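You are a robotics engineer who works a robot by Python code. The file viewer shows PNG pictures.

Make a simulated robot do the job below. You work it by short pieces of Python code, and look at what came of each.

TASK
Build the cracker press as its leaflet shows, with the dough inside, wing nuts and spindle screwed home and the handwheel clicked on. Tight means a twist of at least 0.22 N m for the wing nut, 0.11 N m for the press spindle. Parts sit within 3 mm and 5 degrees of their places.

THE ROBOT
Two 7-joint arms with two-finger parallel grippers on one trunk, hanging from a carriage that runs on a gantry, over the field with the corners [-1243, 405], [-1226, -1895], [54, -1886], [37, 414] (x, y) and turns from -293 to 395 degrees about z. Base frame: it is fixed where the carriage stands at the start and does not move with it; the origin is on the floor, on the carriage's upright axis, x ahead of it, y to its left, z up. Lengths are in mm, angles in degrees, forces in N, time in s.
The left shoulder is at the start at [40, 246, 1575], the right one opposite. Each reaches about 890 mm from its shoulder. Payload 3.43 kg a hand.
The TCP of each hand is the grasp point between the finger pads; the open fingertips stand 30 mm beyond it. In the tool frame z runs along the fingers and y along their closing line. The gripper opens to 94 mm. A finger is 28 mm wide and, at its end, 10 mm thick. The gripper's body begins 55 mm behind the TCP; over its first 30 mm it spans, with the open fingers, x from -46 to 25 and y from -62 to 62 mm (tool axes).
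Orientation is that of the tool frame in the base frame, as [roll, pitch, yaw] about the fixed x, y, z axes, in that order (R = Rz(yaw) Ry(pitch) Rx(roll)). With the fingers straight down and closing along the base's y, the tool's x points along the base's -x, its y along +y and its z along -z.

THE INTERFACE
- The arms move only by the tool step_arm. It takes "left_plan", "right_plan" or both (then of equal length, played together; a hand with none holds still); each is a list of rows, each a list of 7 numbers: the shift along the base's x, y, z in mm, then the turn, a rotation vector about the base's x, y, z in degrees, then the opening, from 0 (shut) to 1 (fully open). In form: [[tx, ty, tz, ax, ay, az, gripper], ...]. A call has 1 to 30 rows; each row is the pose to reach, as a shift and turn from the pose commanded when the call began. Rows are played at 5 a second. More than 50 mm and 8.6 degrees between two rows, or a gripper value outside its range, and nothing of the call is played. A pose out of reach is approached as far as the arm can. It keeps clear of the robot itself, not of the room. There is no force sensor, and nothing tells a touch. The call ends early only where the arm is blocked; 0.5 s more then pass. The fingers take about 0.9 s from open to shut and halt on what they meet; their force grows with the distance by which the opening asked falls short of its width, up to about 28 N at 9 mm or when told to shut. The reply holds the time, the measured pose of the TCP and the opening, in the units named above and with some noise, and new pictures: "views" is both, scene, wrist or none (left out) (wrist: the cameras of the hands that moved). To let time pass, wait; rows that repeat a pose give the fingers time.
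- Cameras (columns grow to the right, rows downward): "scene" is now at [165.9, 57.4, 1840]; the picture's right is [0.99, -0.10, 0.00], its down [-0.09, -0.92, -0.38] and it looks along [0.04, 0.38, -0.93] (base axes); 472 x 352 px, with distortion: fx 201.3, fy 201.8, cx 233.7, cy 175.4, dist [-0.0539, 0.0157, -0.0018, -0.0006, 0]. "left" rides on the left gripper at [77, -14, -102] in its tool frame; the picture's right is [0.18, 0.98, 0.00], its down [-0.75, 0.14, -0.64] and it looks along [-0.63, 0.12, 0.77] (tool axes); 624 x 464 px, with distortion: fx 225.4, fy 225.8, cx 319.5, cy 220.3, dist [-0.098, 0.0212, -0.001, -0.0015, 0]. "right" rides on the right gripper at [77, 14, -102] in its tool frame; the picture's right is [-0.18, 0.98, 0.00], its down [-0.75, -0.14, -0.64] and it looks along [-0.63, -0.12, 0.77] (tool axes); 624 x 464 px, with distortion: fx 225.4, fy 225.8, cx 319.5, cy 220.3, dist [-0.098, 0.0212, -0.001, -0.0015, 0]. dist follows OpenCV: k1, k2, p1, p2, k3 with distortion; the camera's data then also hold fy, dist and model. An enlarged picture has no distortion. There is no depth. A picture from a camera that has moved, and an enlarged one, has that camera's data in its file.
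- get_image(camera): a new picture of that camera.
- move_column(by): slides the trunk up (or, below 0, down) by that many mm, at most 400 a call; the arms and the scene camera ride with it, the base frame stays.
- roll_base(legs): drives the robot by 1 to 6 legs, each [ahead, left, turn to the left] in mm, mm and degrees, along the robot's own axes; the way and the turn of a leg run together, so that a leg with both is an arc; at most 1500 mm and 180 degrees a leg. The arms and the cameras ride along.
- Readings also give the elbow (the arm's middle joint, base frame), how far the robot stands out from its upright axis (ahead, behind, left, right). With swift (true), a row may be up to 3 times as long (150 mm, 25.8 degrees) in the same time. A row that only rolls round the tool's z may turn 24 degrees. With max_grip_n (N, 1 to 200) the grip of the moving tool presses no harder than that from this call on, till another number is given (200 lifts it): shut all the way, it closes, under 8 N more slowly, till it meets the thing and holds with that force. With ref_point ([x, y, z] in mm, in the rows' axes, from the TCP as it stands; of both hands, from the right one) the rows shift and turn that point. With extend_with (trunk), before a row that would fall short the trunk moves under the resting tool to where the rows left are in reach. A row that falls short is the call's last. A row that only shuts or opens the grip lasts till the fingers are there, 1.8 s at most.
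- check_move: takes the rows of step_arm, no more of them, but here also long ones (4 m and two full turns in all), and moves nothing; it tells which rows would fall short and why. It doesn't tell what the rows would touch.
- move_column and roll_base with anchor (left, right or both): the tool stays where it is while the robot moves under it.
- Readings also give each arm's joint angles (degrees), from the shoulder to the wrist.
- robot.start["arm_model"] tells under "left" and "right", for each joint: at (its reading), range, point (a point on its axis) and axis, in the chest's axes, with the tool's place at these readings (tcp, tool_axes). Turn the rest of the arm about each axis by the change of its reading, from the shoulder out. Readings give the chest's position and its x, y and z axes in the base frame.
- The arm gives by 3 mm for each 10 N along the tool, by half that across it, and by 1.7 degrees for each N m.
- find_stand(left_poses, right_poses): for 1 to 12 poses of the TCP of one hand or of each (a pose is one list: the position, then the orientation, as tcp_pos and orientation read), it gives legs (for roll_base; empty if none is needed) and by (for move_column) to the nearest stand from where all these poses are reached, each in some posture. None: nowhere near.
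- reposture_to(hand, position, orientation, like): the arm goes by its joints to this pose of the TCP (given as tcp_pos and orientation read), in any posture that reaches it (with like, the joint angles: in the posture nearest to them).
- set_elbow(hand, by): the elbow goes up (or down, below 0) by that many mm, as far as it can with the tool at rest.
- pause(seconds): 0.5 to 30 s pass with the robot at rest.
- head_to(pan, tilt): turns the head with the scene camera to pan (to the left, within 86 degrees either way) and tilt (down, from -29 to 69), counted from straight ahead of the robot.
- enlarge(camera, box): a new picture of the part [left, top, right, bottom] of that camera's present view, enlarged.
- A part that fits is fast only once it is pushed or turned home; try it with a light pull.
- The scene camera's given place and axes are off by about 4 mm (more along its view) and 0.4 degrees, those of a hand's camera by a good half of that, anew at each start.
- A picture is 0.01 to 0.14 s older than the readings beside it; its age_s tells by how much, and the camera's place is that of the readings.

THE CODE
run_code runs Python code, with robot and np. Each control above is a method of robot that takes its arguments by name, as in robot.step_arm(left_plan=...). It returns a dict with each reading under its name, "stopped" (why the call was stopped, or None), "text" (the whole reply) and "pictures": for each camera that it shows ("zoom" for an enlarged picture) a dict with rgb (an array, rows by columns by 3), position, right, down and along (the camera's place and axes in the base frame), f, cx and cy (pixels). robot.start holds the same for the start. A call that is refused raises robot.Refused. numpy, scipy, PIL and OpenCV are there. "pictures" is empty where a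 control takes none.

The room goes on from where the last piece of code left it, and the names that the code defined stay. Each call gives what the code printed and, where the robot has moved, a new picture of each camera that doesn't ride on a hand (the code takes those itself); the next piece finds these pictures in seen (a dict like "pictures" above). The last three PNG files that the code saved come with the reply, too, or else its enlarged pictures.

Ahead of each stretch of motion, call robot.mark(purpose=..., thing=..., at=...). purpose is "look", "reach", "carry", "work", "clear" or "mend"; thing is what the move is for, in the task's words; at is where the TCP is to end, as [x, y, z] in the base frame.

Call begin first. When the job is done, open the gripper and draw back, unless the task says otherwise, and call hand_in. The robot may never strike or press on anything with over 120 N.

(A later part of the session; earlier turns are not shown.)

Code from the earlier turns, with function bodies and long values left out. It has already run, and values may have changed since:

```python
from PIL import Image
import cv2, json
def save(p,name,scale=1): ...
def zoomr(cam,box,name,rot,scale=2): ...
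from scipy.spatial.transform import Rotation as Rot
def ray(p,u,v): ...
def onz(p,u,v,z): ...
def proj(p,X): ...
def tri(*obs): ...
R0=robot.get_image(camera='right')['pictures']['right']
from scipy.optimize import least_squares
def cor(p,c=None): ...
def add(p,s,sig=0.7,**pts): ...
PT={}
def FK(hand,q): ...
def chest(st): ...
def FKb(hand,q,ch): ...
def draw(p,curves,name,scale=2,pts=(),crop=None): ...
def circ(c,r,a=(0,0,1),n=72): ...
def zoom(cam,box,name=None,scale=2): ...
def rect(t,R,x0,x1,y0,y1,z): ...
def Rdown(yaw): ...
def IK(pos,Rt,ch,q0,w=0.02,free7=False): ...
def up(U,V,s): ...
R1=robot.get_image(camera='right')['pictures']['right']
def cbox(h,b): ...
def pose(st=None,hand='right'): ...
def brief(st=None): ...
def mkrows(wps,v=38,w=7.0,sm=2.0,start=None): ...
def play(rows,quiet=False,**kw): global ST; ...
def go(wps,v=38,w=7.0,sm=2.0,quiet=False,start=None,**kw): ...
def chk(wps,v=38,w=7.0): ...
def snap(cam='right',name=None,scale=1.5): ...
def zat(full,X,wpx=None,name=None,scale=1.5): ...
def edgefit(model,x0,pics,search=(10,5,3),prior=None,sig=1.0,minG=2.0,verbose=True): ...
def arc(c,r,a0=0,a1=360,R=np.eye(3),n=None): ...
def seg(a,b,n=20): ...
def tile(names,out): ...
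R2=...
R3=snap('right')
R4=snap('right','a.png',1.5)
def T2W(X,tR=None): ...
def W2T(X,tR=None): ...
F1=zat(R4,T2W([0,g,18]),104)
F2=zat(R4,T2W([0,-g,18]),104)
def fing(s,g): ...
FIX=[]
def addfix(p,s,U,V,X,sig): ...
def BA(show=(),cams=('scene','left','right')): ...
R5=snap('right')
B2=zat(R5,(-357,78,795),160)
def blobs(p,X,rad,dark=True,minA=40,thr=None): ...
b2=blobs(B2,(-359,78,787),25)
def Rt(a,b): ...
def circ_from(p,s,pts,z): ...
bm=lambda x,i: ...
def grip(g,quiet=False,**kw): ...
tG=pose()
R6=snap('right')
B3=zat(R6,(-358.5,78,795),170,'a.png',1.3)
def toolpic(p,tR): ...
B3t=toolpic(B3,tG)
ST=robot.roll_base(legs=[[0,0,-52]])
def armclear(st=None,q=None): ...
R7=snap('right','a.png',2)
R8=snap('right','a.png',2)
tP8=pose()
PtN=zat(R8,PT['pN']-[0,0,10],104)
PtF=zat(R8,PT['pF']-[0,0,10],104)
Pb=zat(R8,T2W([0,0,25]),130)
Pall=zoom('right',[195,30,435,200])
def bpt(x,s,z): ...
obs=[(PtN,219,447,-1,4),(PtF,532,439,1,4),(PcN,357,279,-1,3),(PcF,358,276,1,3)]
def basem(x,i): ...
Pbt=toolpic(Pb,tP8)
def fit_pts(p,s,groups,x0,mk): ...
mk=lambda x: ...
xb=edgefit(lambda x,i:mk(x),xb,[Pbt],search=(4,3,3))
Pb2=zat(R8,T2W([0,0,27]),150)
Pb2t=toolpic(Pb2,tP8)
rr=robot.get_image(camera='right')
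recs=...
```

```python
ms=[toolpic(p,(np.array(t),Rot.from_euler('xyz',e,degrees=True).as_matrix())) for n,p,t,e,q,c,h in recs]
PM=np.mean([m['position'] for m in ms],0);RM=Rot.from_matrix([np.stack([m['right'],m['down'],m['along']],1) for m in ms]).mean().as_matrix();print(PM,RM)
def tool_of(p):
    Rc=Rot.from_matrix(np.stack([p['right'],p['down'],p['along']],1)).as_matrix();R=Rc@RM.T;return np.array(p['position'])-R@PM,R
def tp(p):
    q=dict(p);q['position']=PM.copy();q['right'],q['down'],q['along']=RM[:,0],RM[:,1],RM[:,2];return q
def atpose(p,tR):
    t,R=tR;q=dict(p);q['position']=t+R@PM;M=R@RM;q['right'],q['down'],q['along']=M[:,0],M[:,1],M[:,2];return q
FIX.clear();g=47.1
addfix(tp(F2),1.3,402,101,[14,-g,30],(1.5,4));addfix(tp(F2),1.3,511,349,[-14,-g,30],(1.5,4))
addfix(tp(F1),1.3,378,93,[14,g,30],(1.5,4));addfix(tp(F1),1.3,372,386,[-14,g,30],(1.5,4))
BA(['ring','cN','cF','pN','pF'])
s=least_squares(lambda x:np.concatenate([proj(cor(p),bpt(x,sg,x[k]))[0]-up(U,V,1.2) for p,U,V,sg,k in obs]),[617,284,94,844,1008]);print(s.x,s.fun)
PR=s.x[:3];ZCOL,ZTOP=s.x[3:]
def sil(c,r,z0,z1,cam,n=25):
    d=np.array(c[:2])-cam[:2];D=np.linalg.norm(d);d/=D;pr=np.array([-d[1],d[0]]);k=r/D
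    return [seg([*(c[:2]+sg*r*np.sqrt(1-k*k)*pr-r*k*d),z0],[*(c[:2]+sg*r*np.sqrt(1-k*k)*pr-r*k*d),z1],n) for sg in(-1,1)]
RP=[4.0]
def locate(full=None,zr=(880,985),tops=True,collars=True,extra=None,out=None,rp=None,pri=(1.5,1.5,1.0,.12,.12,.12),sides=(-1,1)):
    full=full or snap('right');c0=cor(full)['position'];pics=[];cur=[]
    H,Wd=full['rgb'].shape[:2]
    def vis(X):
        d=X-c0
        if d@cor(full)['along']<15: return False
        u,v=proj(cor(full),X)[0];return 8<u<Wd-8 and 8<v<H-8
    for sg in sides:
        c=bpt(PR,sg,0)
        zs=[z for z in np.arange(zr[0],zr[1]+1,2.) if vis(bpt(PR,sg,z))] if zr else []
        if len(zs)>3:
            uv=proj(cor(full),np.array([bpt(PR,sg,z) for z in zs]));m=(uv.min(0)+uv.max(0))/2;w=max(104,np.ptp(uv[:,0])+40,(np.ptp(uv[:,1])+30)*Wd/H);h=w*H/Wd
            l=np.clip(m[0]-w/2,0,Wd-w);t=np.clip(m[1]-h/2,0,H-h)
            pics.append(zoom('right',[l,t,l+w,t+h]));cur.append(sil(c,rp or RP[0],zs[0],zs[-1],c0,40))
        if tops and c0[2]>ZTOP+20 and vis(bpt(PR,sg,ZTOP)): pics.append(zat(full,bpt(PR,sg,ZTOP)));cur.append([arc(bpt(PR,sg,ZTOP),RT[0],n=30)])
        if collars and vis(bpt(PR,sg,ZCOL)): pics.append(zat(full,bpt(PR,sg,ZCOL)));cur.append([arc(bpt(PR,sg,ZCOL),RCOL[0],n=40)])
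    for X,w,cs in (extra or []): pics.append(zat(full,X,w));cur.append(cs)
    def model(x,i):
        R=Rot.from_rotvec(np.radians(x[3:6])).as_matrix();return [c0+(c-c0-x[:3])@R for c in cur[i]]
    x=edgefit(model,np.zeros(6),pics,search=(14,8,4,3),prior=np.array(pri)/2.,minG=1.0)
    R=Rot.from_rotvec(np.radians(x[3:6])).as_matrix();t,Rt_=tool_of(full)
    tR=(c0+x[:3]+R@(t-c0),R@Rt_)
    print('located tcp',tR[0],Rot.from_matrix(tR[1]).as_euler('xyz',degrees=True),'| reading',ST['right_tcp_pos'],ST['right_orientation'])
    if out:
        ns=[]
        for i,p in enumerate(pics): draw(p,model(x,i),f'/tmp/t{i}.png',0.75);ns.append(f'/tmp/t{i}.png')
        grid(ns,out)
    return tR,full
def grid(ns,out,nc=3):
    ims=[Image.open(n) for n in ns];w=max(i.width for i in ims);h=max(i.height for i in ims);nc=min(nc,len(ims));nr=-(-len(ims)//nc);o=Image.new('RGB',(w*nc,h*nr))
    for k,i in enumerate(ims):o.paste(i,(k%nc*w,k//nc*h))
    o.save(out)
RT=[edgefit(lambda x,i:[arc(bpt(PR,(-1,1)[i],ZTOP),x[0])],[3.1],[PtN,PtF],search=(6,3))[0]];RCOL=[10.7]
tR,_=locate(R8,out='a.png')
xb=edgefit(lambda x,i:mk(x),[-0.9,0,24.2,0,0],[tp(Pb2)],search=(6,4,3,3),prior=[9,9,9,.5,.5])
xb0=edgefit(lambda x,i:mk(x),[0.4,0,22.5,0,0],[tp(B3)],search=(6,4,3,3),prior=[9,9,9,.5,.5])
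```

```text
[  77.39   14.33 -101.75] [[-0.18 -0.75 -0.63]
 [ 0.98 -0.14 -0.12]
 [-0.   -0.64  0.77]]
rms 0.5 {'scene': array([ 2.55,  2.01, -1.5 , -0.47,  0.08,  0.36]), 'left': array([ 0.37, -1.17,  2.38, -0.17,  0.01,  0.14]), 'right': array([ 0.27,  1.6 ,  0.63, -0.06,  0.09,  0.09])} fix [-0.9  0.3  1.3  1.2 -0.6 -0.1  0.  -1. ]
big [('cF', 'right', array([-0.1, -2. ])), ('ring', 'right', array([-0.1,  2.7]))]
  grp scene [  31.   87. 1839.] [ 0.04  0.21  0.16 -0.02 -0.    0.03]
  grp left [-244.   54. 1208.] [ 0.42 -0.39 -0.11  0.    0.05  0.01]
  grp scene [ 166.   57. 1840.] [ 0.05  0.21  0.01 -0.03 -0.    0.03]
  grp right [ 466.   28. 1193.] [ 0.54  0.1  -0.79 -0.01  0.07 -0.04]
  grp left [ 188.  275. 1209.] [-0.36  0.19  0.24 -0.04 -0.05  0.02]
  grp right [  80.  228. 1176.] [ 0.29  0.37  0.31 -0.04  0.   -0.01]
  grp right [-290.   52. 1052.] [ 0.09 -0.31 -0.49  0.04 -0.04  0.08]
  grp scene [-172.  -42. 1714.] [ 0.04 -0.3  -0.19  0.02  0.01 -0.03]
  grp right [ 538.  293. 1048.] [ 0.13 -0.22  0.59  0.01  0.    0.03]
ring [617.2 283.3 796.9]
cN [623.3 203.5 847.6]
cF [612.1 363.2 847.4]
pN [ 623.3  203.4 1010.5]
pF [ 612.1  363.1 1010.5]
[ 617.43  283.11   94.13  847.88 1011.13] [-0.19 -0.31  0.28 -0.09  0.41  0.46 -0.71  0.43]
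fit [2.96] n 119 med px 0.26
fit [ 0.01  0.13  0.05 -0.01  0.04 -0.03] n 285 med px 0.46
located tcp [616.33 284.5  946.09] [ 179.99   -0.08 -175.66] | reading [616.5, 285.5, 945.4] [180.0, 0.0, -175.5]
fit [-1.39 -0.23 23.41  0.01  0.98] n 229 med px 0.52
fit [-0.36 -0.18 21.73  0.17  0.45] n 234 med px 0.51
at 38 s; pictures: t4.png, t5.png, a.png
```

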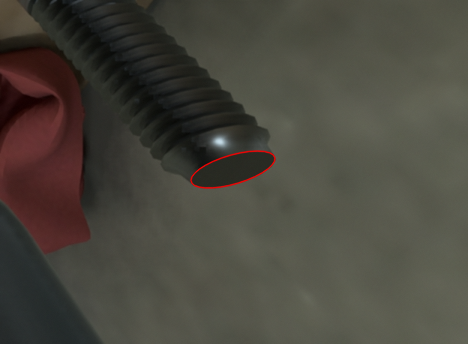

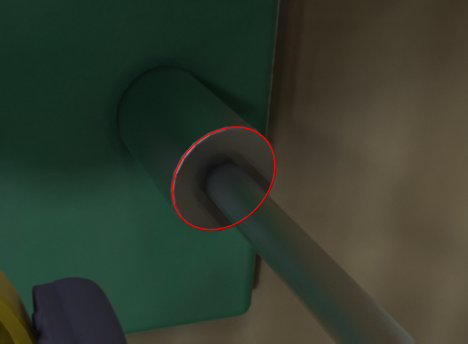

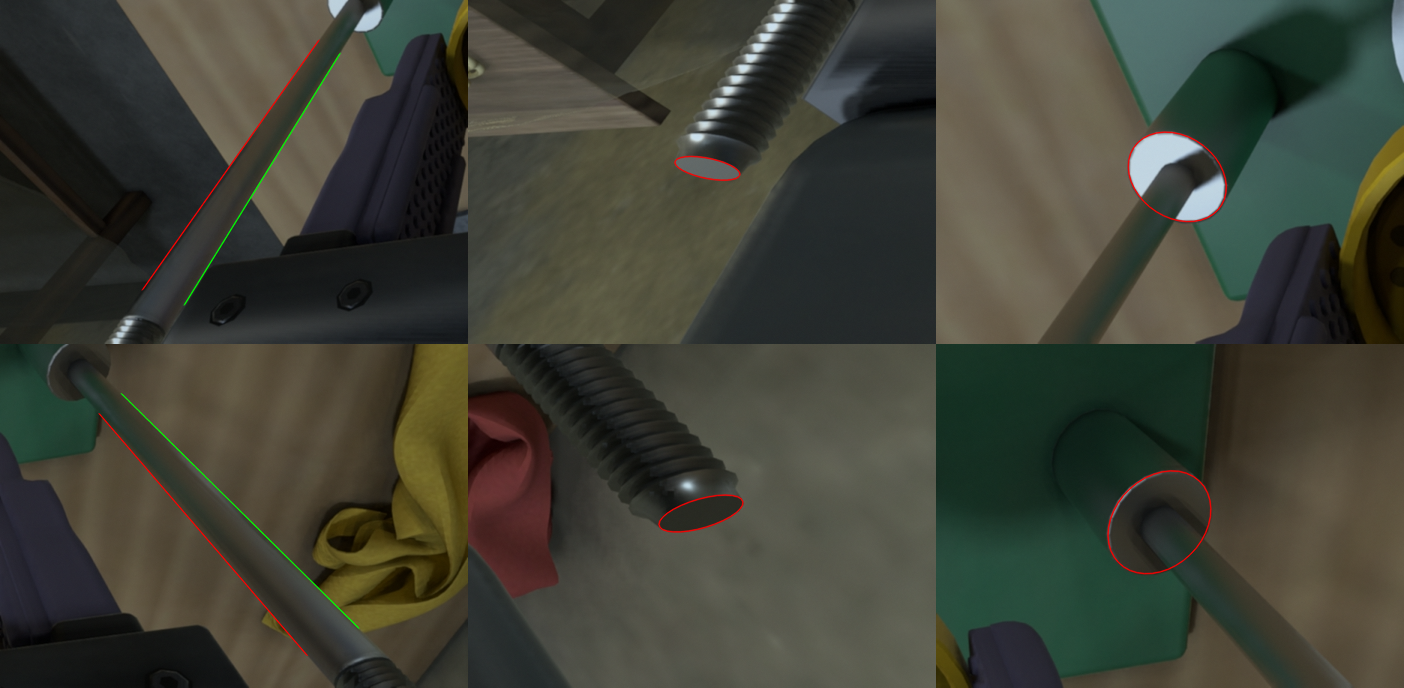

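```python
def draw(p,curves,name=None,scale=2,pts=(),crop=None,gain=1.0):
    q=cor(p); im=cv2.resize(np.clip(np.asarray(p['rgb'],float)*gain,0,255).astype('uint8'),None,fx=scale,fy=scale,interpolation=cv2.INTER_CUBIC)
    cols=[(255,0,0),(0,255,0),(0,255,255),(255,0,255),(255,255,0),(255,128,0)]
    for i,c in enumerate(curves):
        uv=np.clip((proj(q,c)+.5)*scale-.5,-1e4,1e4)
        cv2.polylines(im,[np.round(uv*16).astype(np.int32)],False,cols[i%6],1,cv2.LINE_AA,4)
    for X in pts:
        uv=(proj(q,X)[0]+.5)*scale-.5; cv2.drawMarker(im,(int(round(uv[0])),int(round(uv[1]))),(255,0,0),cv2.MARKER_CROSS,10,1)
    if crop: im=im[crop[1]:crop[3],crop[0]:crop[2]]
    im=Image.fromarray(im)
    if name: im.save(name)
    return im
def grid(ims,out,nc=3):
    w=max(i.width for i in ims);h=max(i.height for i in ims);nc=min(nc,len(ims));nr=-(-len(ims)//nc);o=Image.new('RGB',(w*nc,h*nr))
    for k,i in enumerate(ims):o.paste(i,(k%nc*w,k//nc*h))
    o.save(out)
def locate(full=None,zr=(880,985),tops=True,collars=True,extra=None,out=None,rp=None,pri=(1.5,1.5,1.0,.12,.12,.12),sides=(-1,1),search=(14,8,4,3)):
    full=full or snap('right');c0=cor(full)['position'];pics=[];cur=[]
    H,Wd=full['rgb'].shape[:2]
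    def vis(X):
        d=X-c0
        if d@cor(full)['along']<15: return False
        u,v=proj(cor(full),X)[0];return 8<u<Wd-8 and 8<v<H-8
    for sg in sides:
        c=bpt(PR,sg,0)
        zs=[z for z in np.arange(zr[0],zr[1]+1,2.) if vis(bpt(PR,sg,z))] if zr else []
        if len(zs)>3:
            uv=proj(cor(full),np.array([bpt(PR,sg,z) for z in zs]));m=(uv.min(0)+uv.max(0))/2;w=min(Wd,max(104,np.ptp(uv[:,0])+40,(np.ptp(uv[:,1])+30)*Wd/H));h=w*H/Wd
            l=np.clip(m[0]-w/2,0,Wd-w);t=np.clip(m[1]-h/2,0,H-h)
            pics.append(zoom('right',[l,t,l+w,t+h]));cur.append(sil(c,rp or RP[0],zs[0],zs[-1],c0,40))
        if tops and c0[2]>ZTOP+20 and vis(bpt(PR,sg,ZTOP)): pics.append(zat(full,bpt(PR,sg,ZTOP)));cur.append([arc(bpt(PR,sg,ZTOP),RT[0],n=30)])
        if collars and vis(bpt(PR,sg,ZCOL)): pics.append(zat(full,bpt(PR,sg,ZCOL)));cur.append([arc(bpt(PR,sg,ZCOL),RCOL[0],n=40)])
    for X,w,cs in (extra or []): pics.append(zat(full,X,w));cur.append(cs)
    def model(x,i):
        R=Rot.from_rotvec(np.radians(x[3:6])).as_matrix();return [c0+(c-c0-x[:3])@R for c in cur[i]]
    x=edgefit(model,np.zeros(6),pics,search=search,prior=np.array(pri)/2.,minG=1.0)
    R=Rot.from_rotvec(np.radians(x[3:6])).as_matrix();t,Rt_=tool_of(full)
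    tR=(c0+x[:3]+R@(t-c0),R@Rt_)
    print('located tcp',tR[0],Rot.from_matrix(tR[1]).as_euler('xyz',degrees=True),'| reading',ST['right_tcp_pos'],ST['right_orientation'])
    if out: grid([draw(p,model(x,i),None,0.6,gain=1.4) for i,p in enumerate(pics)],out,4 if len(pics)>3 and len(pics)%3 else 3)
    return tR,full
for P_ in (B3,Pb2):
    b=blobs(tp(P_),(-1,0,33),25,thr=.8);W=np.array([onz(cor(tp(P_)),*k,32.5) for k in b]);d=np.linalg.norm(W[:,:2]-[-.5,0],axis=1);inn=W[d<11];mid=W[(d>12)&(d<19)]
    print(len(b),len(inn),inn.mean(0),np.linalg.norm(inn-inn.mean(0),axis=1).mean(),len(mid),mid.mean(0),np.linalg.norm(mid-mid.mean(0),axis=1).mean())
W=np.array([onz(cor(B2),*k,789.3) for k in b2]);d=np.linalg.norm(W-W.mean(0),axis=1);print(np.sort(d))
```

```text
32 6 [-0.97 -0.37 32.5 ] 7.6136670126581985 12 [-1.01 -0.35 32.5 ] 14.754991005751075
26 4 [ 1.29  2.21 32.5 ] 6.589827842005003 12 [-0.96 -0.14 32.5 ] 14.538453057218858
[ 6.46  7.07  7.08  8.26  8.3   8.78 13.54 13.73 13.75 14.2  14.2  14.73 14.78 15.37 15.42 15.8  15.81 15.88 20.54 20.61 20.67 20.7  20.84 21.13
 21.17 21.58 21.6  22.01 22.01 22.41 22.5  22.78 22.91 23.05]
at 38 s; pictures: none, as the robot has not moved
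```

```python
for P_ in (B3,Pb,Pb2,zat(R8,T2W([0,0,27]),170),zat(R8,T2W([0,0,27]),110)):
    b=blobs(tp(P_),(-1,0,33),25,thr=.85);W=np.array([onz(cor(tp(P_)),*k,32.5) for k in b]);d=np.linalg.norm(W[:,:2]-[-1,-.2],axis=1);mid=W[(d>12)&(d<19)]
    print(P_['f'],P_['cx'],P_['cy'],len(mid),mid.mean(0),np.linalg.norm(mid-mid.mean(0),axis=1).mean())
ims=[Image.fromarray(np.asarray(p['rgb']).astype('uint8')[125:235,250:400]).resize((750,550),Image.BICUBIC) for p in (R6,R8)]
grid(ims,'a.png')
```

```text
799.8 320.4 347.6 12 [-1.01 -0.35 32.5 ] 14.756753381302843
1047.2 303.9 389.5 12 [-0.97 -0.16 32.5 ] 14.543700250187777
902.0 304.7 374.4 12 [-0.96 -0.14 32.5 ] 14.546619108237515
791.0 309.2 363.1 12 [-0.94 -0.16 32.5 ] 14.543654300500114
1256.8 308.4 437.4 12 [-1.02 -0.13 32.5 ] 14.562262813359588
at 38 s; pictures: a.png
```

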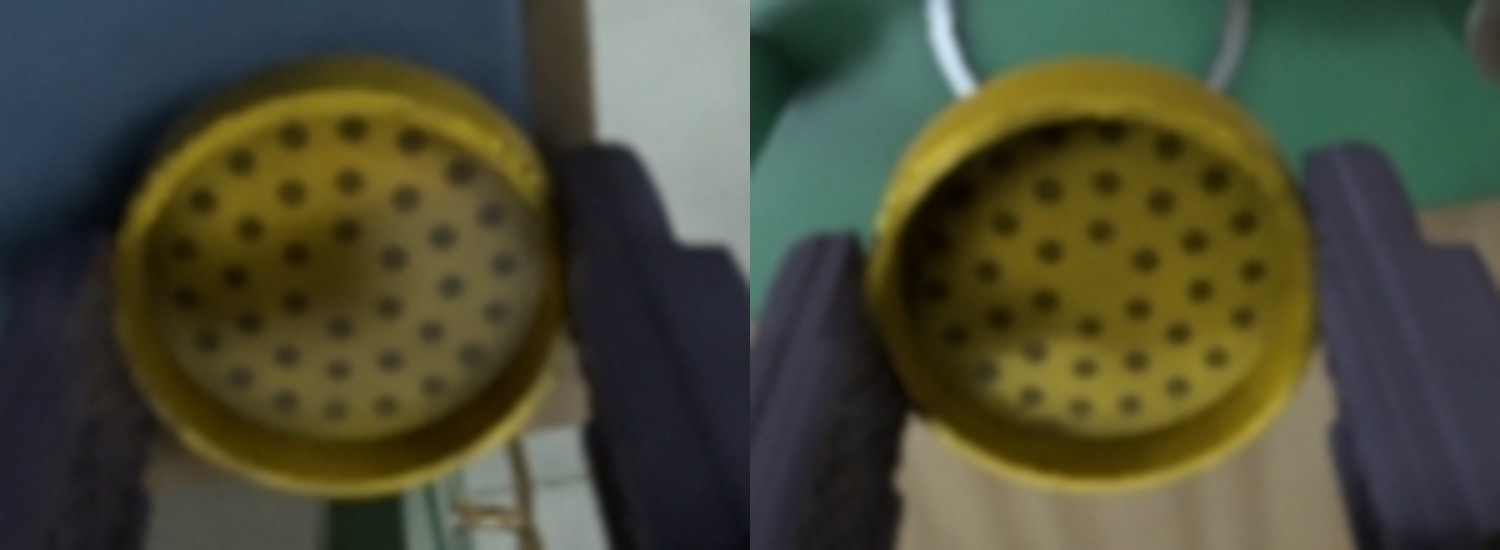

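```python
YP=PR[2]+90;RPr=Rdown(YP);CEN=np.array([PR[0],PR[1],0])
def target(off,z,R=None,c=None):
    """TCP position so that the tool-frame point off is at (c, z)"""
    R=RPr if R is None else R;c=CEN if c is None else c
    return np.array([c[0],c[1],z])-R@np.array(off,float)
off=xb[:3]+[0,0,12]
T=target(off,802.5);print(T)
go([(T,RPr,0)],v=22,start=tR)
armclear()
tR,F=locate(zr=(860,930),out='a.png')
Pb=zat(F,T2W([0,0,30],tool_of(F)),170)
xb=edgefit(lambda x,i:mk(x),xb,[tp(Pb)],search=(6,4,3,3),prior=[9,9,9,.5,.5])
off=xb[:3]+Rt(xb[3],xb[4])@[0,0,12];print('bottom centre',T2W(off,tR),'target',CEN)
draw(atpose(Pb,tR),[T2W(c,tR) for c in mk(xb)]+[arc([*CEN[:2],797],30.6),arc([*CEN[:2],797],34.8)],'b.png',1.4)
```

```text
[616.03 283.23 837.91]
t 40.1 tcp [617.4, 285.2, 835.7] [180.0, -0.1, -175.5] gap 57.7 q [9.7, 12.8, 69.9, 62.7, 21.7, -77.2, 11.9] elb [337.5, 94.6, 1132.6] chest [32.1, -113.5, 1450.2] stopped None
  NOTE ["right joints allow a turn about the tool's z of: [260.0, -340.0]"]
{'pNfore': 63, 'pNj5': 59, 'pNj6': 18, 'pNflange': 42, 'pFfore': 82, 'pFj5': 79, 'pFj6': 13, 'pFflange': 38}
fit [-0.54 -0.5   1.15 -0.09  0.12  0.02] n 231 med px 0.39
located tcp [615.84 284.35 837.3 ] [-179.86   -0.17 -175.62] | reading [617.4, 285.2, 835.7] [180.0, -0.1, -175.5]
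fit [-1.41 -0.3  23.45 -0.12  0.78] n 235 med px 0.54
bottom centre [617.   284.08 801.86] target [617.43 283.11   0.  ]
at 40 s; pictures: scene, a.png, b.png
```

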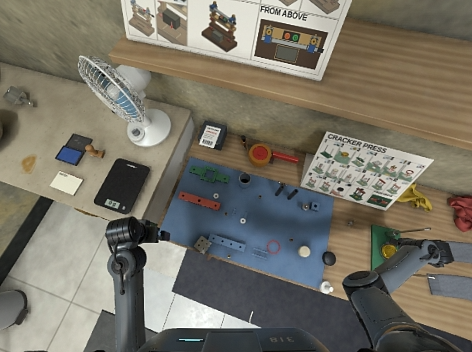

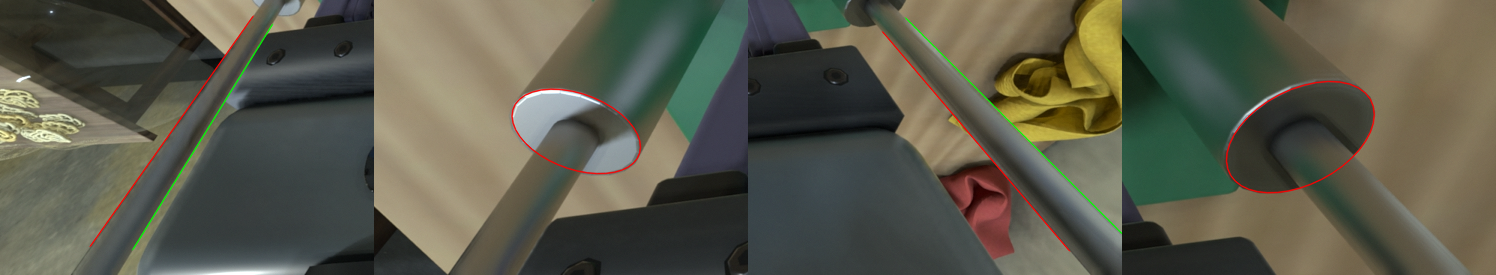

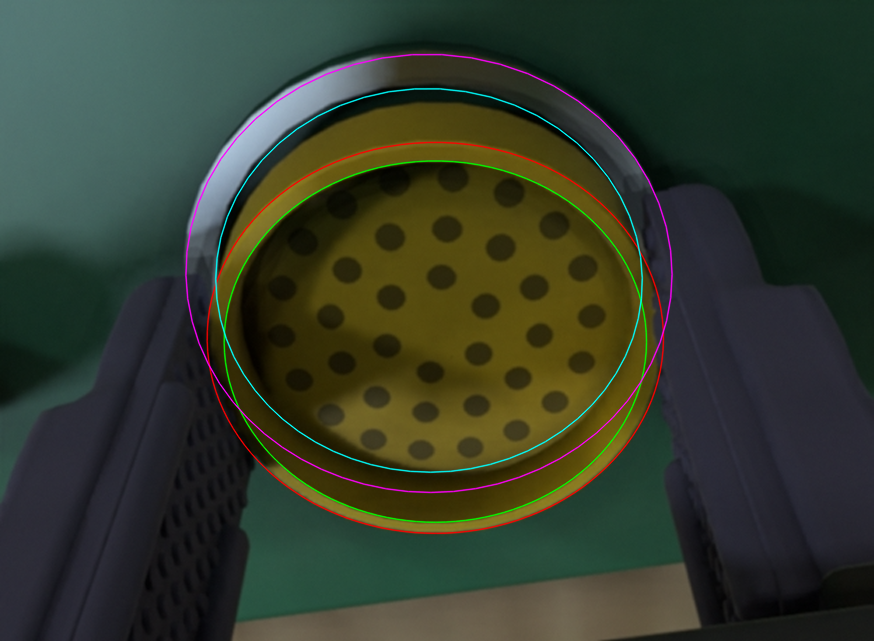

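```python
T1=target(off,799.5,tR[1]);T2=target(off,792.3,tR[1])
go([(T1,None,0,4),(T2,None,0,4)],sm=1,start=tR)
tR,F=locate(zr=(860,930))
Pb=zat(F,T2W([0,0,30],tool_of(F)),170)
xb=edgefit(lambda x,i:mk(x),xb,[tp(Pb)],search=(6,4,3,3),prior=[9,9,9,1,1])
off=xb[:3]+Rt(xb[3],xb[4])@[0,0,12];print('bottom centre',T2W(off,tR),'target',CEN)
draw(atpose(Pb,tR),[T2W(c,tR) for c in mk(xb)]+[arc([*CEN[:2],797],30.6),arc([*CEN[:2],797],34.8)],'b.png',1.2)
```

```text
t 41.1 tcp [618.6, 283.0, 828.5] [-179.9, 0.1, -175.6] gap 57.7 q [10.0, 13.2, 70.6, 60.8, 21.1, -75.6, 11.9] elb [338.9, 96.0, 1134.8] chest [32.3, -113.4, 1450.3] stopped None
  NOTE ["right joints allow a turn about the tool's z of: [260.0, -340.0]"]
fit [-1.21 -0.7   1.1  -0.01  0.16  0.01] n 225 med px 0.28
located tcp [616.92 283.02 828.85] [-179.95   -0.01 -175.69] | reading [618.6, 283.0, 828.5] [-179.9, 0.1, -175.6]
fit [-1.4  -0.28 23.46 -0.09  0.74] n 233 med px 0.53
bottom centre [618.18 282.82 793.39] target [617.43 283.11   0.  ]
at 41 s; pictures: scene, b.png
```

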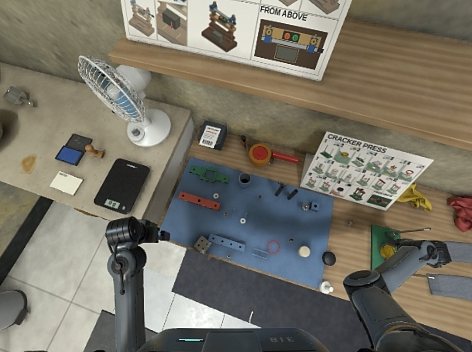

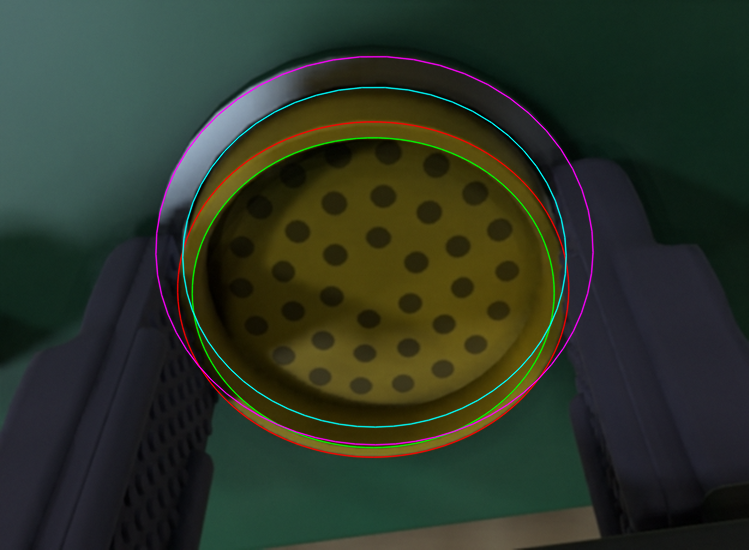

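```python
robot.mark(purpose='clear',thing='basket',at=[617,283,915])
play([[0,0,0,0,0,0,0.74],[0,0,0,0,0,0,0.74]],quiet=True)
go([(tR[0]+[0,0,85],None,0.8)],v=28,start=tR)
tR,F=locate(zr=(870,960))
Pb=atpose(zat(F,[*CEN[:2],800],130),tR)
xs=edgefit(lambda x,i:mk(x),[*CEN[:2],804.5,0,0],[Pb],search=(8,4,3,3),prior=[9,9,9,3,3])
draw(Pb,mk(xs)+[arc([*CEN[:2],797],34.8)],'b.png',1.2)
Pbase=atpose(zoom('right',[170,30,470,250]),tR)
```

```text
t 45.3 tcp [617.8, 281.4, 913.1] [-180.0, -0.1, -175.7] gap 75.3 q [4.8, 11.6, 64.9, 78.7, 25.8, -91.5, 12.3] elb [334.7, 68.6, 1126.3] chest [32.2, -113.4, 1450.2] stopped None
  NOTE ["right joints allow a turn about the tool's z of: [280.0, -350.0]"]
fit [-1.81 -1.98  0.01  0.35 -0.28  0.28] n 227 med px 0.47
located tcp [616.21 280.45 912.86] [ 179.69   -0.01 -175.49] | reading [617.8, 281.4, 913.1] [-180.0, -0.1, -175.7]
fit [618.65 283.02 803.9   -0.03  -0.35] n 244 med px 0.48
at 45 s; pictures: scene, b.png
```

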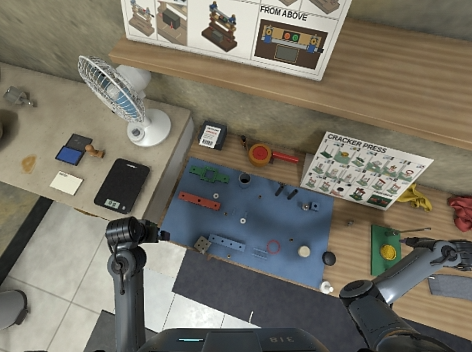

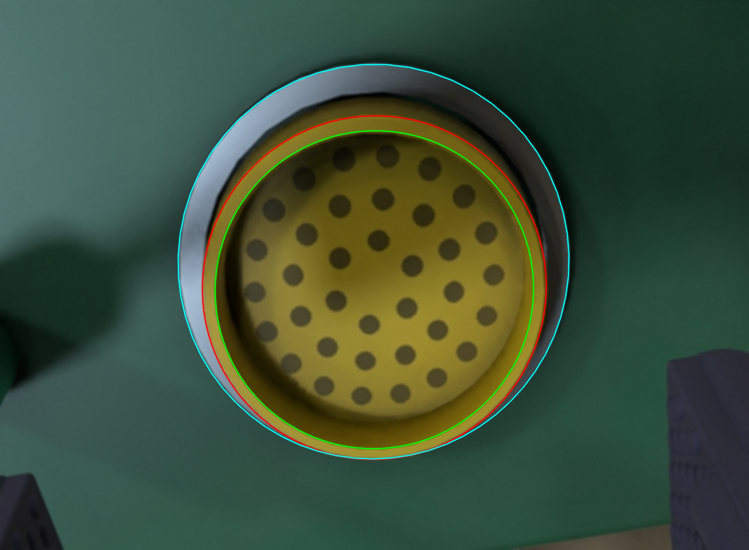

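```python
def B2W(X):
    """press frame (u along posts to the far post, v toward the robot's -x side, z) -> world"""
    a=np.radians(PR[2]);X=np.atleast_2d(np.array(X,float));u=np.array([np.cos(a),np.sin(a),0]);v=np.array([-np.sin(a),np.cos(a),0])
    return CEN+X[:,:1]*u+X[:,1:2]*v+X[:,2:]*[0,0,1.]
def W2B(X):
    a=np.radians(PR[2]);X=np.atleast_2d(np.array(X,float))-CEN;return np.stack([X@[np.cos(a),np.sin(a),0],X@[-np.sin(a),np.cos(a),0],X[:,2]],1)
print(W2B([onz(cor(atpose(R8,tool_of(R8))),*up(U,V,2),791.5) for U,V in((408,174),(836,83),(826,324),(497,377))]))
wps=[((520,275,935),None,0.85),((330,300,965),Rdown(250),0.9),((139,381,965),Rdown(316),0.95)]
chk(wps)
```

```text
[[-107.56   62.83  791.5 ]
 [ 107.31   62.66  791.5 ]
 [ 108.9   -62.71  791.5 ]
 [-106.45  -62.6   791.5 ]]
24 right hand would fall short: row 17, 18, 19, 20, 21, 22, 23, 24 (row 17: the arm would meet the robot's body; short by 22.0 mm and 7.0 degrees; another posture of the arm reaches the last pose; with extend_with the robot looks for a place from which the rows are in reach)
at 45 s; pictures: scene
```

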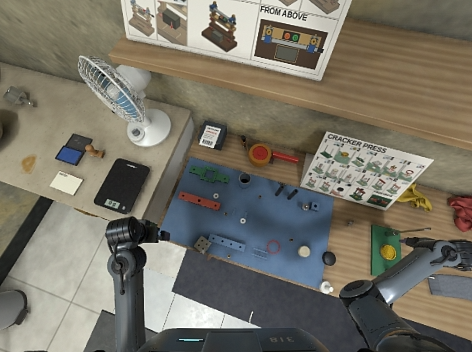

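```python
def trygo(wps,v=38,w=7.0,sm=2.0,start=None,**kw):
    rows=mkrows(wps,v,w,sm,start);rc=rows if len(rows)<=30 else [rows[int(i)] for i in np.linspace(1,len(rows)-1,30)]
    c=robot.check_move(right_plan=rc)['text']
    if 'fall short' in c: print('NOT MOVED',len(rows),c);return False
    play(rows,**kw);return not ST['stopped']
def roll(legs,**kw):
    global ST
    ST=robot.roll_base(legs=legs,**kw);brief();print(ST['robot x, y, heading'],'left tcp',ST['left_tcp_pos'])
robot.mark(purpose='reach',thing='die carrier (leaflet step 3)',at=[-273,396,818])
if trygo([((520,275,935),None,0.85),((330,300,965),Rdown(215),0.9),((139,375,965),Rdown(255),0.95)]):
    roll([[0,0,44]])
    F9=snap('right','a.png',1.5)
```

```text
t 49.1 tcp [138.1, 377.3, 964.0] [-179.9, -0.2, -105.1] gap 89.1 q [0.9, 2.5, -3.7, 100.8, 12.5, -102.0, 24.5] elb [253.1, 40.4, 1109.4] chest [32.2, -113.5, 1450.2] stopped None
  NOTE ["right joints allow a turn about the tool's z of: [190.0, -20.0]"]
t 51.4 tcp [-239.9, 307.3, 964.3] [-180.0, -0.2, -60.3] gap 89.1 q [0.9, 2.5, -3.8, 100.8, 12.5, -102.1, 24.6] elb [83.7, 153.7, 1113.9] chest [32.2, -113.6, 1450.2] stopped None
[30.2, -114.0, 153.0] left tcp [-333.0, -249.8, 981.6]
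at 51 s; pictures: scene, a.png
```

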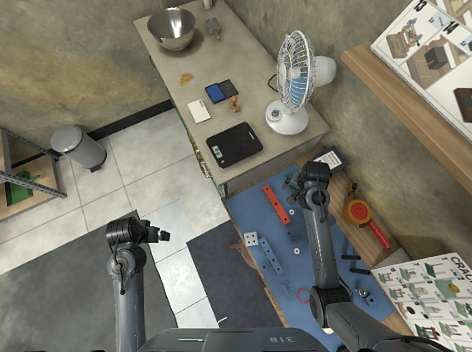

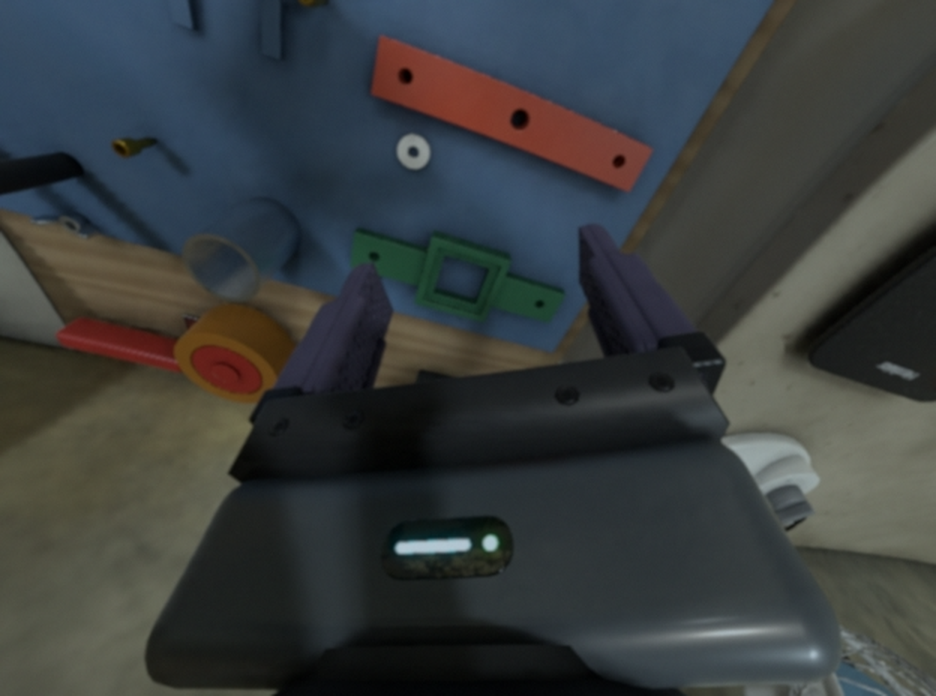

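```python
C1=zat(F9,(-253,395,797),170);BR1=zat(F9,(-70,410,820),130);XB1=zat(F9,(-252,256,800),220);N3a=zat(F9,PT['n3']-[0,0,15],104)
if trygo([((-262,375,905),Rdown(-45),0.92),((-273,396,868),Rdown(0),0.92)],v=30):
    F10=snap('right');C2=zat(F10,(-253,395,797),300,'a.png',1.6);C2h=zat(F10,PT['carR'],104);C2l=zat(F10,PT['carL'],104);C2c=zat(F10,(-253,395,797),150)
    save(C1,'b.png',1.6)
```

```text
t 54.2 tcp [-271.6, 395.7, 867.1] [-179.8, -0.2, 0.0] gap 87.0 q [14.5, 4.7, 8.1, 68.1, -18.0, -82.9, -18.3] elb [21.3, 205.8, 1133.3] chest [32.3, -113.5, 1450.2] stopped None
  NOTE ["right joints allow a turn about the tool's z of: [350.0, -280.0]"]
at 54 s; pictures: scene, a.png, b.png
```

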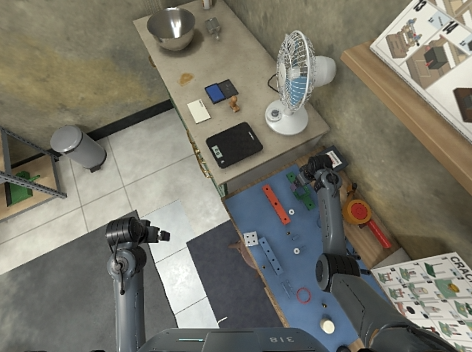

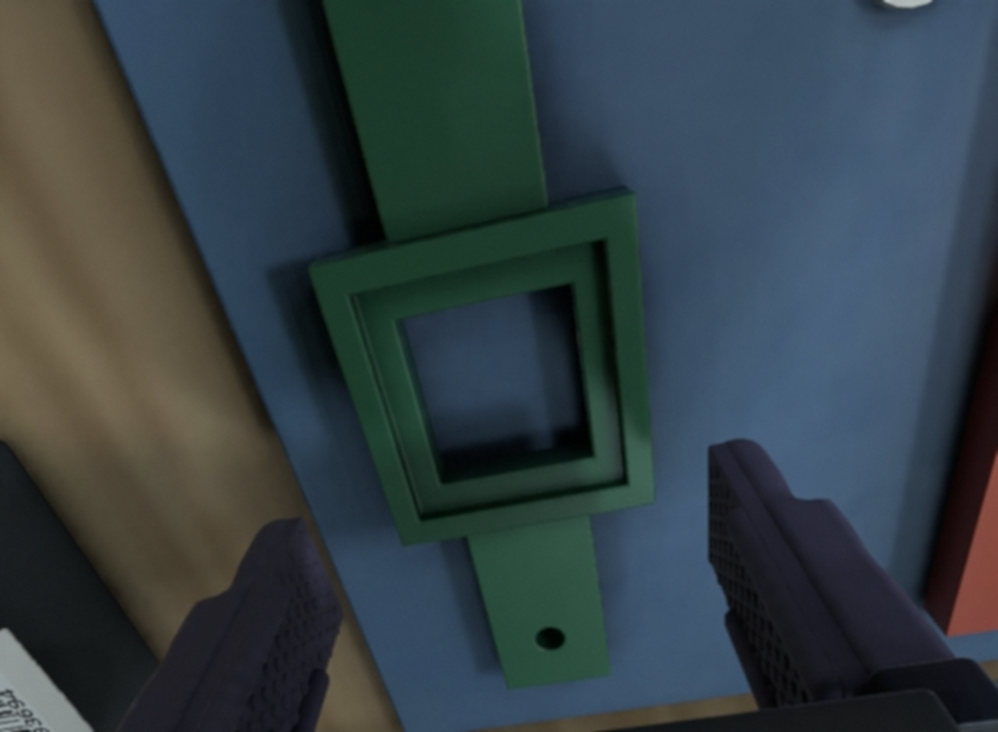

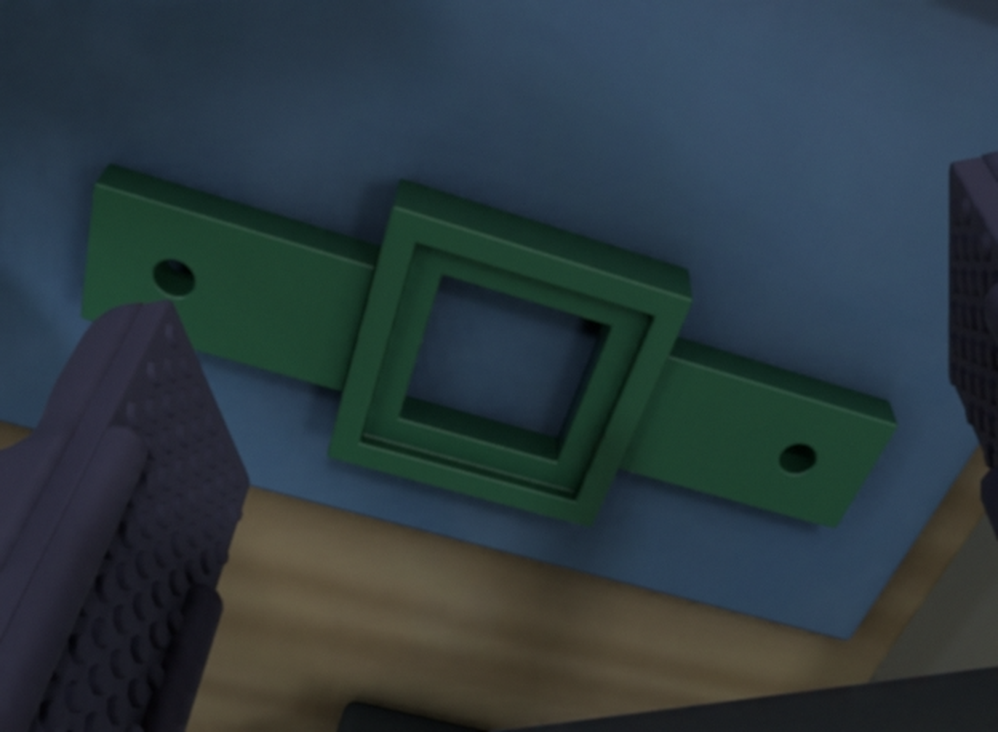

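```python
def Rz(a): return Rot.from_euler('z',a,degrees=True).as_matrix()
# params: x,y,yaw,ztop,a,b,c,dzpocket,dzwing,H,L,w, offset of far view(3)
def cpt(x,k,sx,sy):
    a,b,c,dp,dw,H,L,w=x[4:12]
    loc={'f':(a*sx,a*sy,0),'fb':(a*sx,a*sy,-H),'p':(b*sx,b*sy,0),'w':(c*sx,c*sy,-dp),'g':(L*sx,w*sy,-dw),'gb':(L*sx,w*sy,-H),'h':(80*sx,0,-dw)}[k]
    return np.array([x[0],x[1],x[3]])+Rz(x[2])@np.array(loc)
o1=[('f',1,-1,396,206),('f',-1,-1,690,299),('f',-1,1,593,526),('f',1,1,329,455),('fb',1,-1,402,181),('fb',-1,-1,686,270),('p',1,-1,416,243),('p',-1,-1,653,317),('p',-1,1,577,498),('p',1,1,361,441),('w',1,-1,442,276),('w',-1,-1,610,327),('w',-1,1,557,462),('w',1,1,401,416),('g',1,-1,96,184),('g',-1,-1,897,425),('g',-1,1,839,528),('g',1,1,82,316),('gb',1,-1,109,165),('h',1,0,174,277),('h',-1,0,797,458)]
o2=[('f',1,1,308,269),('f',1,-1,636,195),('f',-1,-1,654,502),('f',-1,1,402,546),('p',1,1,351,294),('p',1,-1,607,240),('p',-1,-1,628,484),('p',-1,1,421,521),('w',1,1,398,319),('w',1,-1,573,284),('w',-1,-1,594,457),('w',-1,1,442,483),('h',-1,0,550,638),('g',-1,1,507,689),('g',-1,-1,610,676)]
def res(x):
    r1=[proj(cor(C1),cpt(x,k,a,b)+x[12:15])[0]-up(U,V,1.6) for k,a,b,U,V in o1];r2=[proj(cor(C2),cpt(x,k,a,b))[0]-up(U,V,1.6) for k,a,b,U,V in o2]
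    return np.concatenate(r1+r2+[x[12:15]/1.5])
s=least_squares(res,[-253,395,0,801,34.5,28,20,4,3,15,100,18,0,0,0]);print(s.x,np.abs(s.fun).max());XC=s.x
xh=edgefit(lambda x,i:[arc([x[0],x[1],XC[3]-XC[8]],x[2])],[*cpt(XC,'h',-1,0)[:2],4.8],[C2l],search=(8,4,3));print(cpt(XC,'h',-1,0))
print('tool by camera',tool_of(F10)[0],ST['right_tcp_pos'])
```

```text
[-252.67  394.53    0.34  801.37   35.42   28.61   20.77    3.67    4.05   14.42   99.67   17.44    0.26    0.32   -0.73] 1.6857070199342843
fit [-333.21  394.14    4.9 ] n 60 med px 0.26
[-332.67  394.06  797.32]
tool by camera [-272.24  395.67  866.74] [-271.6, 395.7, 867.1]
at 54 s; pictures: none, as the robot has not moved
```

```python
robot.mark(purpose='reach',thing='die carrier',at=[-272.7,394.4,819.7])
Rg=Rdown(XC[2]);T=np.array([XC[0],XC[1],819.7])+Rz(XC[2])@[-20,0,0]
go([(T,Rg,0.88)],v=18,start=tool_of(F10))
grip(0)
F=snap('right')
def carcurves(x):
    """carrier in the tool frame; x: centre of frame top (3), rotvec(3)"""
    R=Rot.from_rotvec(np.radians(x[3:6])).as_matrix();a,b,c,dp,dw,H,L,w=XC[4:12];f=lambda P:np.array(P)@R.T+x[:3]
    cs=[]
    for h,z in((b,0),(c,dp)):
        cs+= [f(seg([h,-h+2,z],[h,h-2,z])),f(seg([-h,-h+2,z],[-h,h-2,z])),f(seg([-h+2,h,z],[h-2,h,z])),f(seg([-h+2,-h,z],[h-2,-h,z]))]
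    cs+=[f(seg([-a,-a+3,0],[-a,a-3,0])),f(seg([a+4,-w,dw],[68,-w,dw])),f(seg([a+4,w,dw],[68,w,dw]))]
    return cs
def carfit(F,x0,out=None):
    P_=tp(zat(F,T2W([22,0,20],tool_of(F)),330))
    x=edgefit(lambda x,i:carcurves(x),x0,[P_],search=(6,4,3,2),prior=[5,5,5,2,2,2],minG=.7)
    if out: draw(P_,carcurves(x),out,1.6,gain=1.5)
    return x
xc=carfit(F,[20,0,18.3,0,0,0],'a.png')
```

```text
t 55.7 tcp [-274.2, 396.0, 820.6] [-180.0, 0.1, 0.2] gap 82.7 q [17.1, 6.1, 5.3, 56.9, -15.9, -73.8, -18.9] elb [13.5, 218.5, 1137.3] chest [32.2, -113.4, 1450.2] stopped None
  NOTE ["right joints allow a turn about the tool's z of: [350.0, -280.0]"]
t 56.9 tcp [-274.0, 395.8, 820.9] [-179.9, 0.1, 0.2] gap 72.1 q [17.0, 6.1, 5.2, 57.1, -15.9, -73.8, -18.8] elb [12.1, 218.2, 1138.9] chest [32.2, -113.4, 1450.2] stopped None
  NOTE ["right joints allow a turn about the tool's z of: [350.0, -280.0]"]
fit [21.49  0.15 17.1  -0.62  0.8  -0.04] n 214 med px 0.24
at 57 s; pictures: scene, a.png
```

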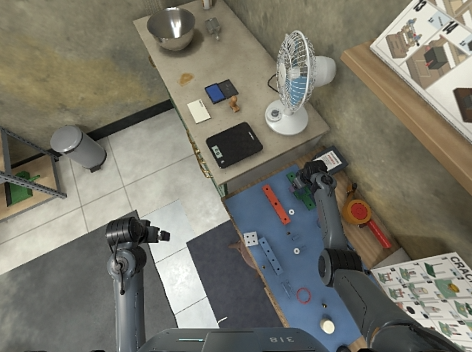

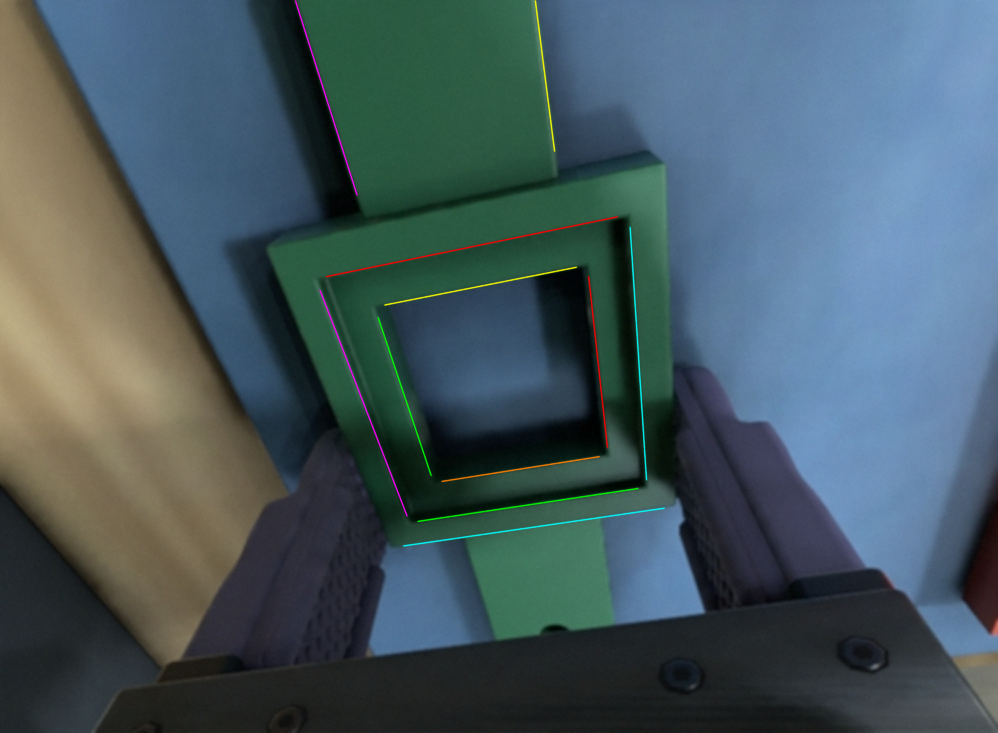

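```python
def leg_to(x,y,h):
    x0,y0,h0=ST['robot x, y, heading'];d=h-h0;k=np.sinc(np.radians(d)/2/np.pi)
    v=(Rz(-(h0+d/2))@[x-x0,y-y0,0])/k;return [float(v[0]),float(v[1]),float(d)]
def column(by):
    global ST
    ST=robot.move_column(by=by);brief()
robot.mark(purpose='carry',thing='die carrier',at=[616,304,880])
t,R=pose()
if trygo([(t+[0,0,45],None,0),((-245,330,965),Rdown(-4),0)],v=28):
    column(85)
    roll([leg_to(33,-55,108)])
    F=snap('right');xc=carfit(F,xc)
    YC=PR[2]+180
    Tn=target(xc[:3]+[0,0,14.4],1026,Rdown(YC));print(Tn)
    chk([((400,340,1060),Rdown(290),0),(Tn,Rdown(YC),0),(Tn-[0,0,178],Rdown(YC),0)])
```

```text
t 59.4 tcp [-244.2, 329.2, 968.0] [179.7, 0.0, -3.9] gap 72.1 q [3.2, -0.8, 4.5, 98.6, -3.3, -101.8, -24.6] elb [63.7, 145.4, 1114.5] chest [32.2, -113.5, 1450.8] stopped None
  NOTE ["right joints allow a turn about the tool's z of: [0.0, -170.0]"]
t 61.0 tcp [-245.1, 328.1, 1051.6] [179.7, 0.0, -3.8] gap 72.1 q [3.1, 0.0, 2.9, 98.7, 1.2, -101.8, -27.4] elb [64.5, 148.2, 1198.4] chest [32.5, -113.6, 1536.1] stopped None
t 63.6 tcp [145.7, 455.4, 1053.0] [179.8, 0.1, -48.3] gap 72.1 q [3.0, 0.3, 2.6, 98.8, 1.2, -101.8, -27.0] elb [241.9, 110.5, 1199.4] chest [35.5, -54.2, 1534.3] stopped None
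[30.5, -59.9, 108.6] left tcp [-322.6, 105.1, 1068.4]
fit [21.36  0.03 17.49  0.12  1.24  0.16] n 215 med px 0.24
[ 615.92  304.41 1057.89]
20 every row is in reach
at 64 s; pictures: scene, 158_zoom.png
```

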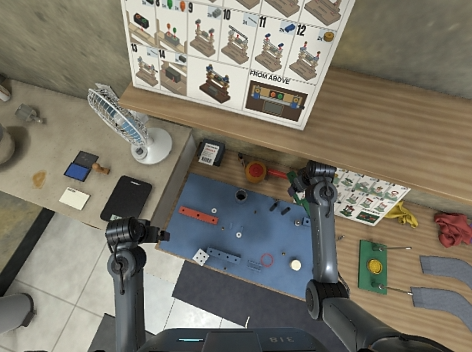

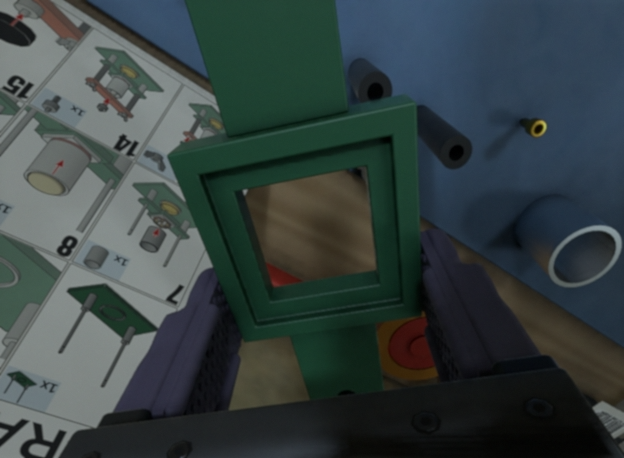

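```python
ZB_=792.5
def basecurves(L,W,z=791.3):
    return [B2W(seg([-100,-W,z],[-45,-W,z])),B2W(seg([45,-W,z],[100,-W,z])),B2W(seg([-L,-15,z],[-L,55,z])),B2W(seg([L,18,z],[L,55,z]))]
P8=atpose(Pall,locate(R8)[0]) if False else Pall
xe=edgefit(lambda x,i:[B2W(seg([-x[0],15,791.3],[-x[0],55,791.3])),B2W(seg([x[1],18,791.3],[x[1],55,791.3])),B2W(seg([70,-x[2],791.3],[90,-x[2],791.3])),B2W(seg([-100,x[3],783],[100,x[3],783]))],[107.5,107.5,62.7,62.7],[Pall],search=(6,4,3))
Rc=Rot.from_rotvec(np.radians(xc[3:6])).as_matrix()
RC_=Rdown(YC)@Rc.T
offc=xc[:3]+Rc@[0,0,14.4]
Tn=target(offc,1026,RC_)
if trygo([((400,345,1060),Rdown(290),0),(Tn,RC_,0,30)]):
    F=snap('right');t_=tool_of(F)
    draw(F,[B2W([[-107.5,-62.7,791.3],[107.5,-62.7,791.3],[107.5,62.7,791.3],[-107.5,62.7,791.3],[-107.5,-62.7,791.3]]),arc(bpt(PR,1,ZCOL),10.7),arc([*CEN[:2],797],34.8)],'a.png',2)
    xc=carfit(F,xc)
```

```text
fit [107.02 109.14  63.68  63.02] n 79 med px 0.01
t 67.4 tcp [613.9, 305.6, 1057.9] [-179.9, 1.5, -85.7] gap 72.1 q [1.9, 6.6, 73.4, 95.3, 6.6, -101.5, -66.0] elb [315.3, 103.9, 1206.0] chest [35.5, -54.0, 1534.3] stopped None
  NOTE ["right joints allow a turn about the tool's z of: [40.0, -160.0]"]
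fit [21.3  -0.06 17.68 -0.31  0.75 -0.08] n 216 med px 0.25
at 67 s; pictures: scene, a.png
```

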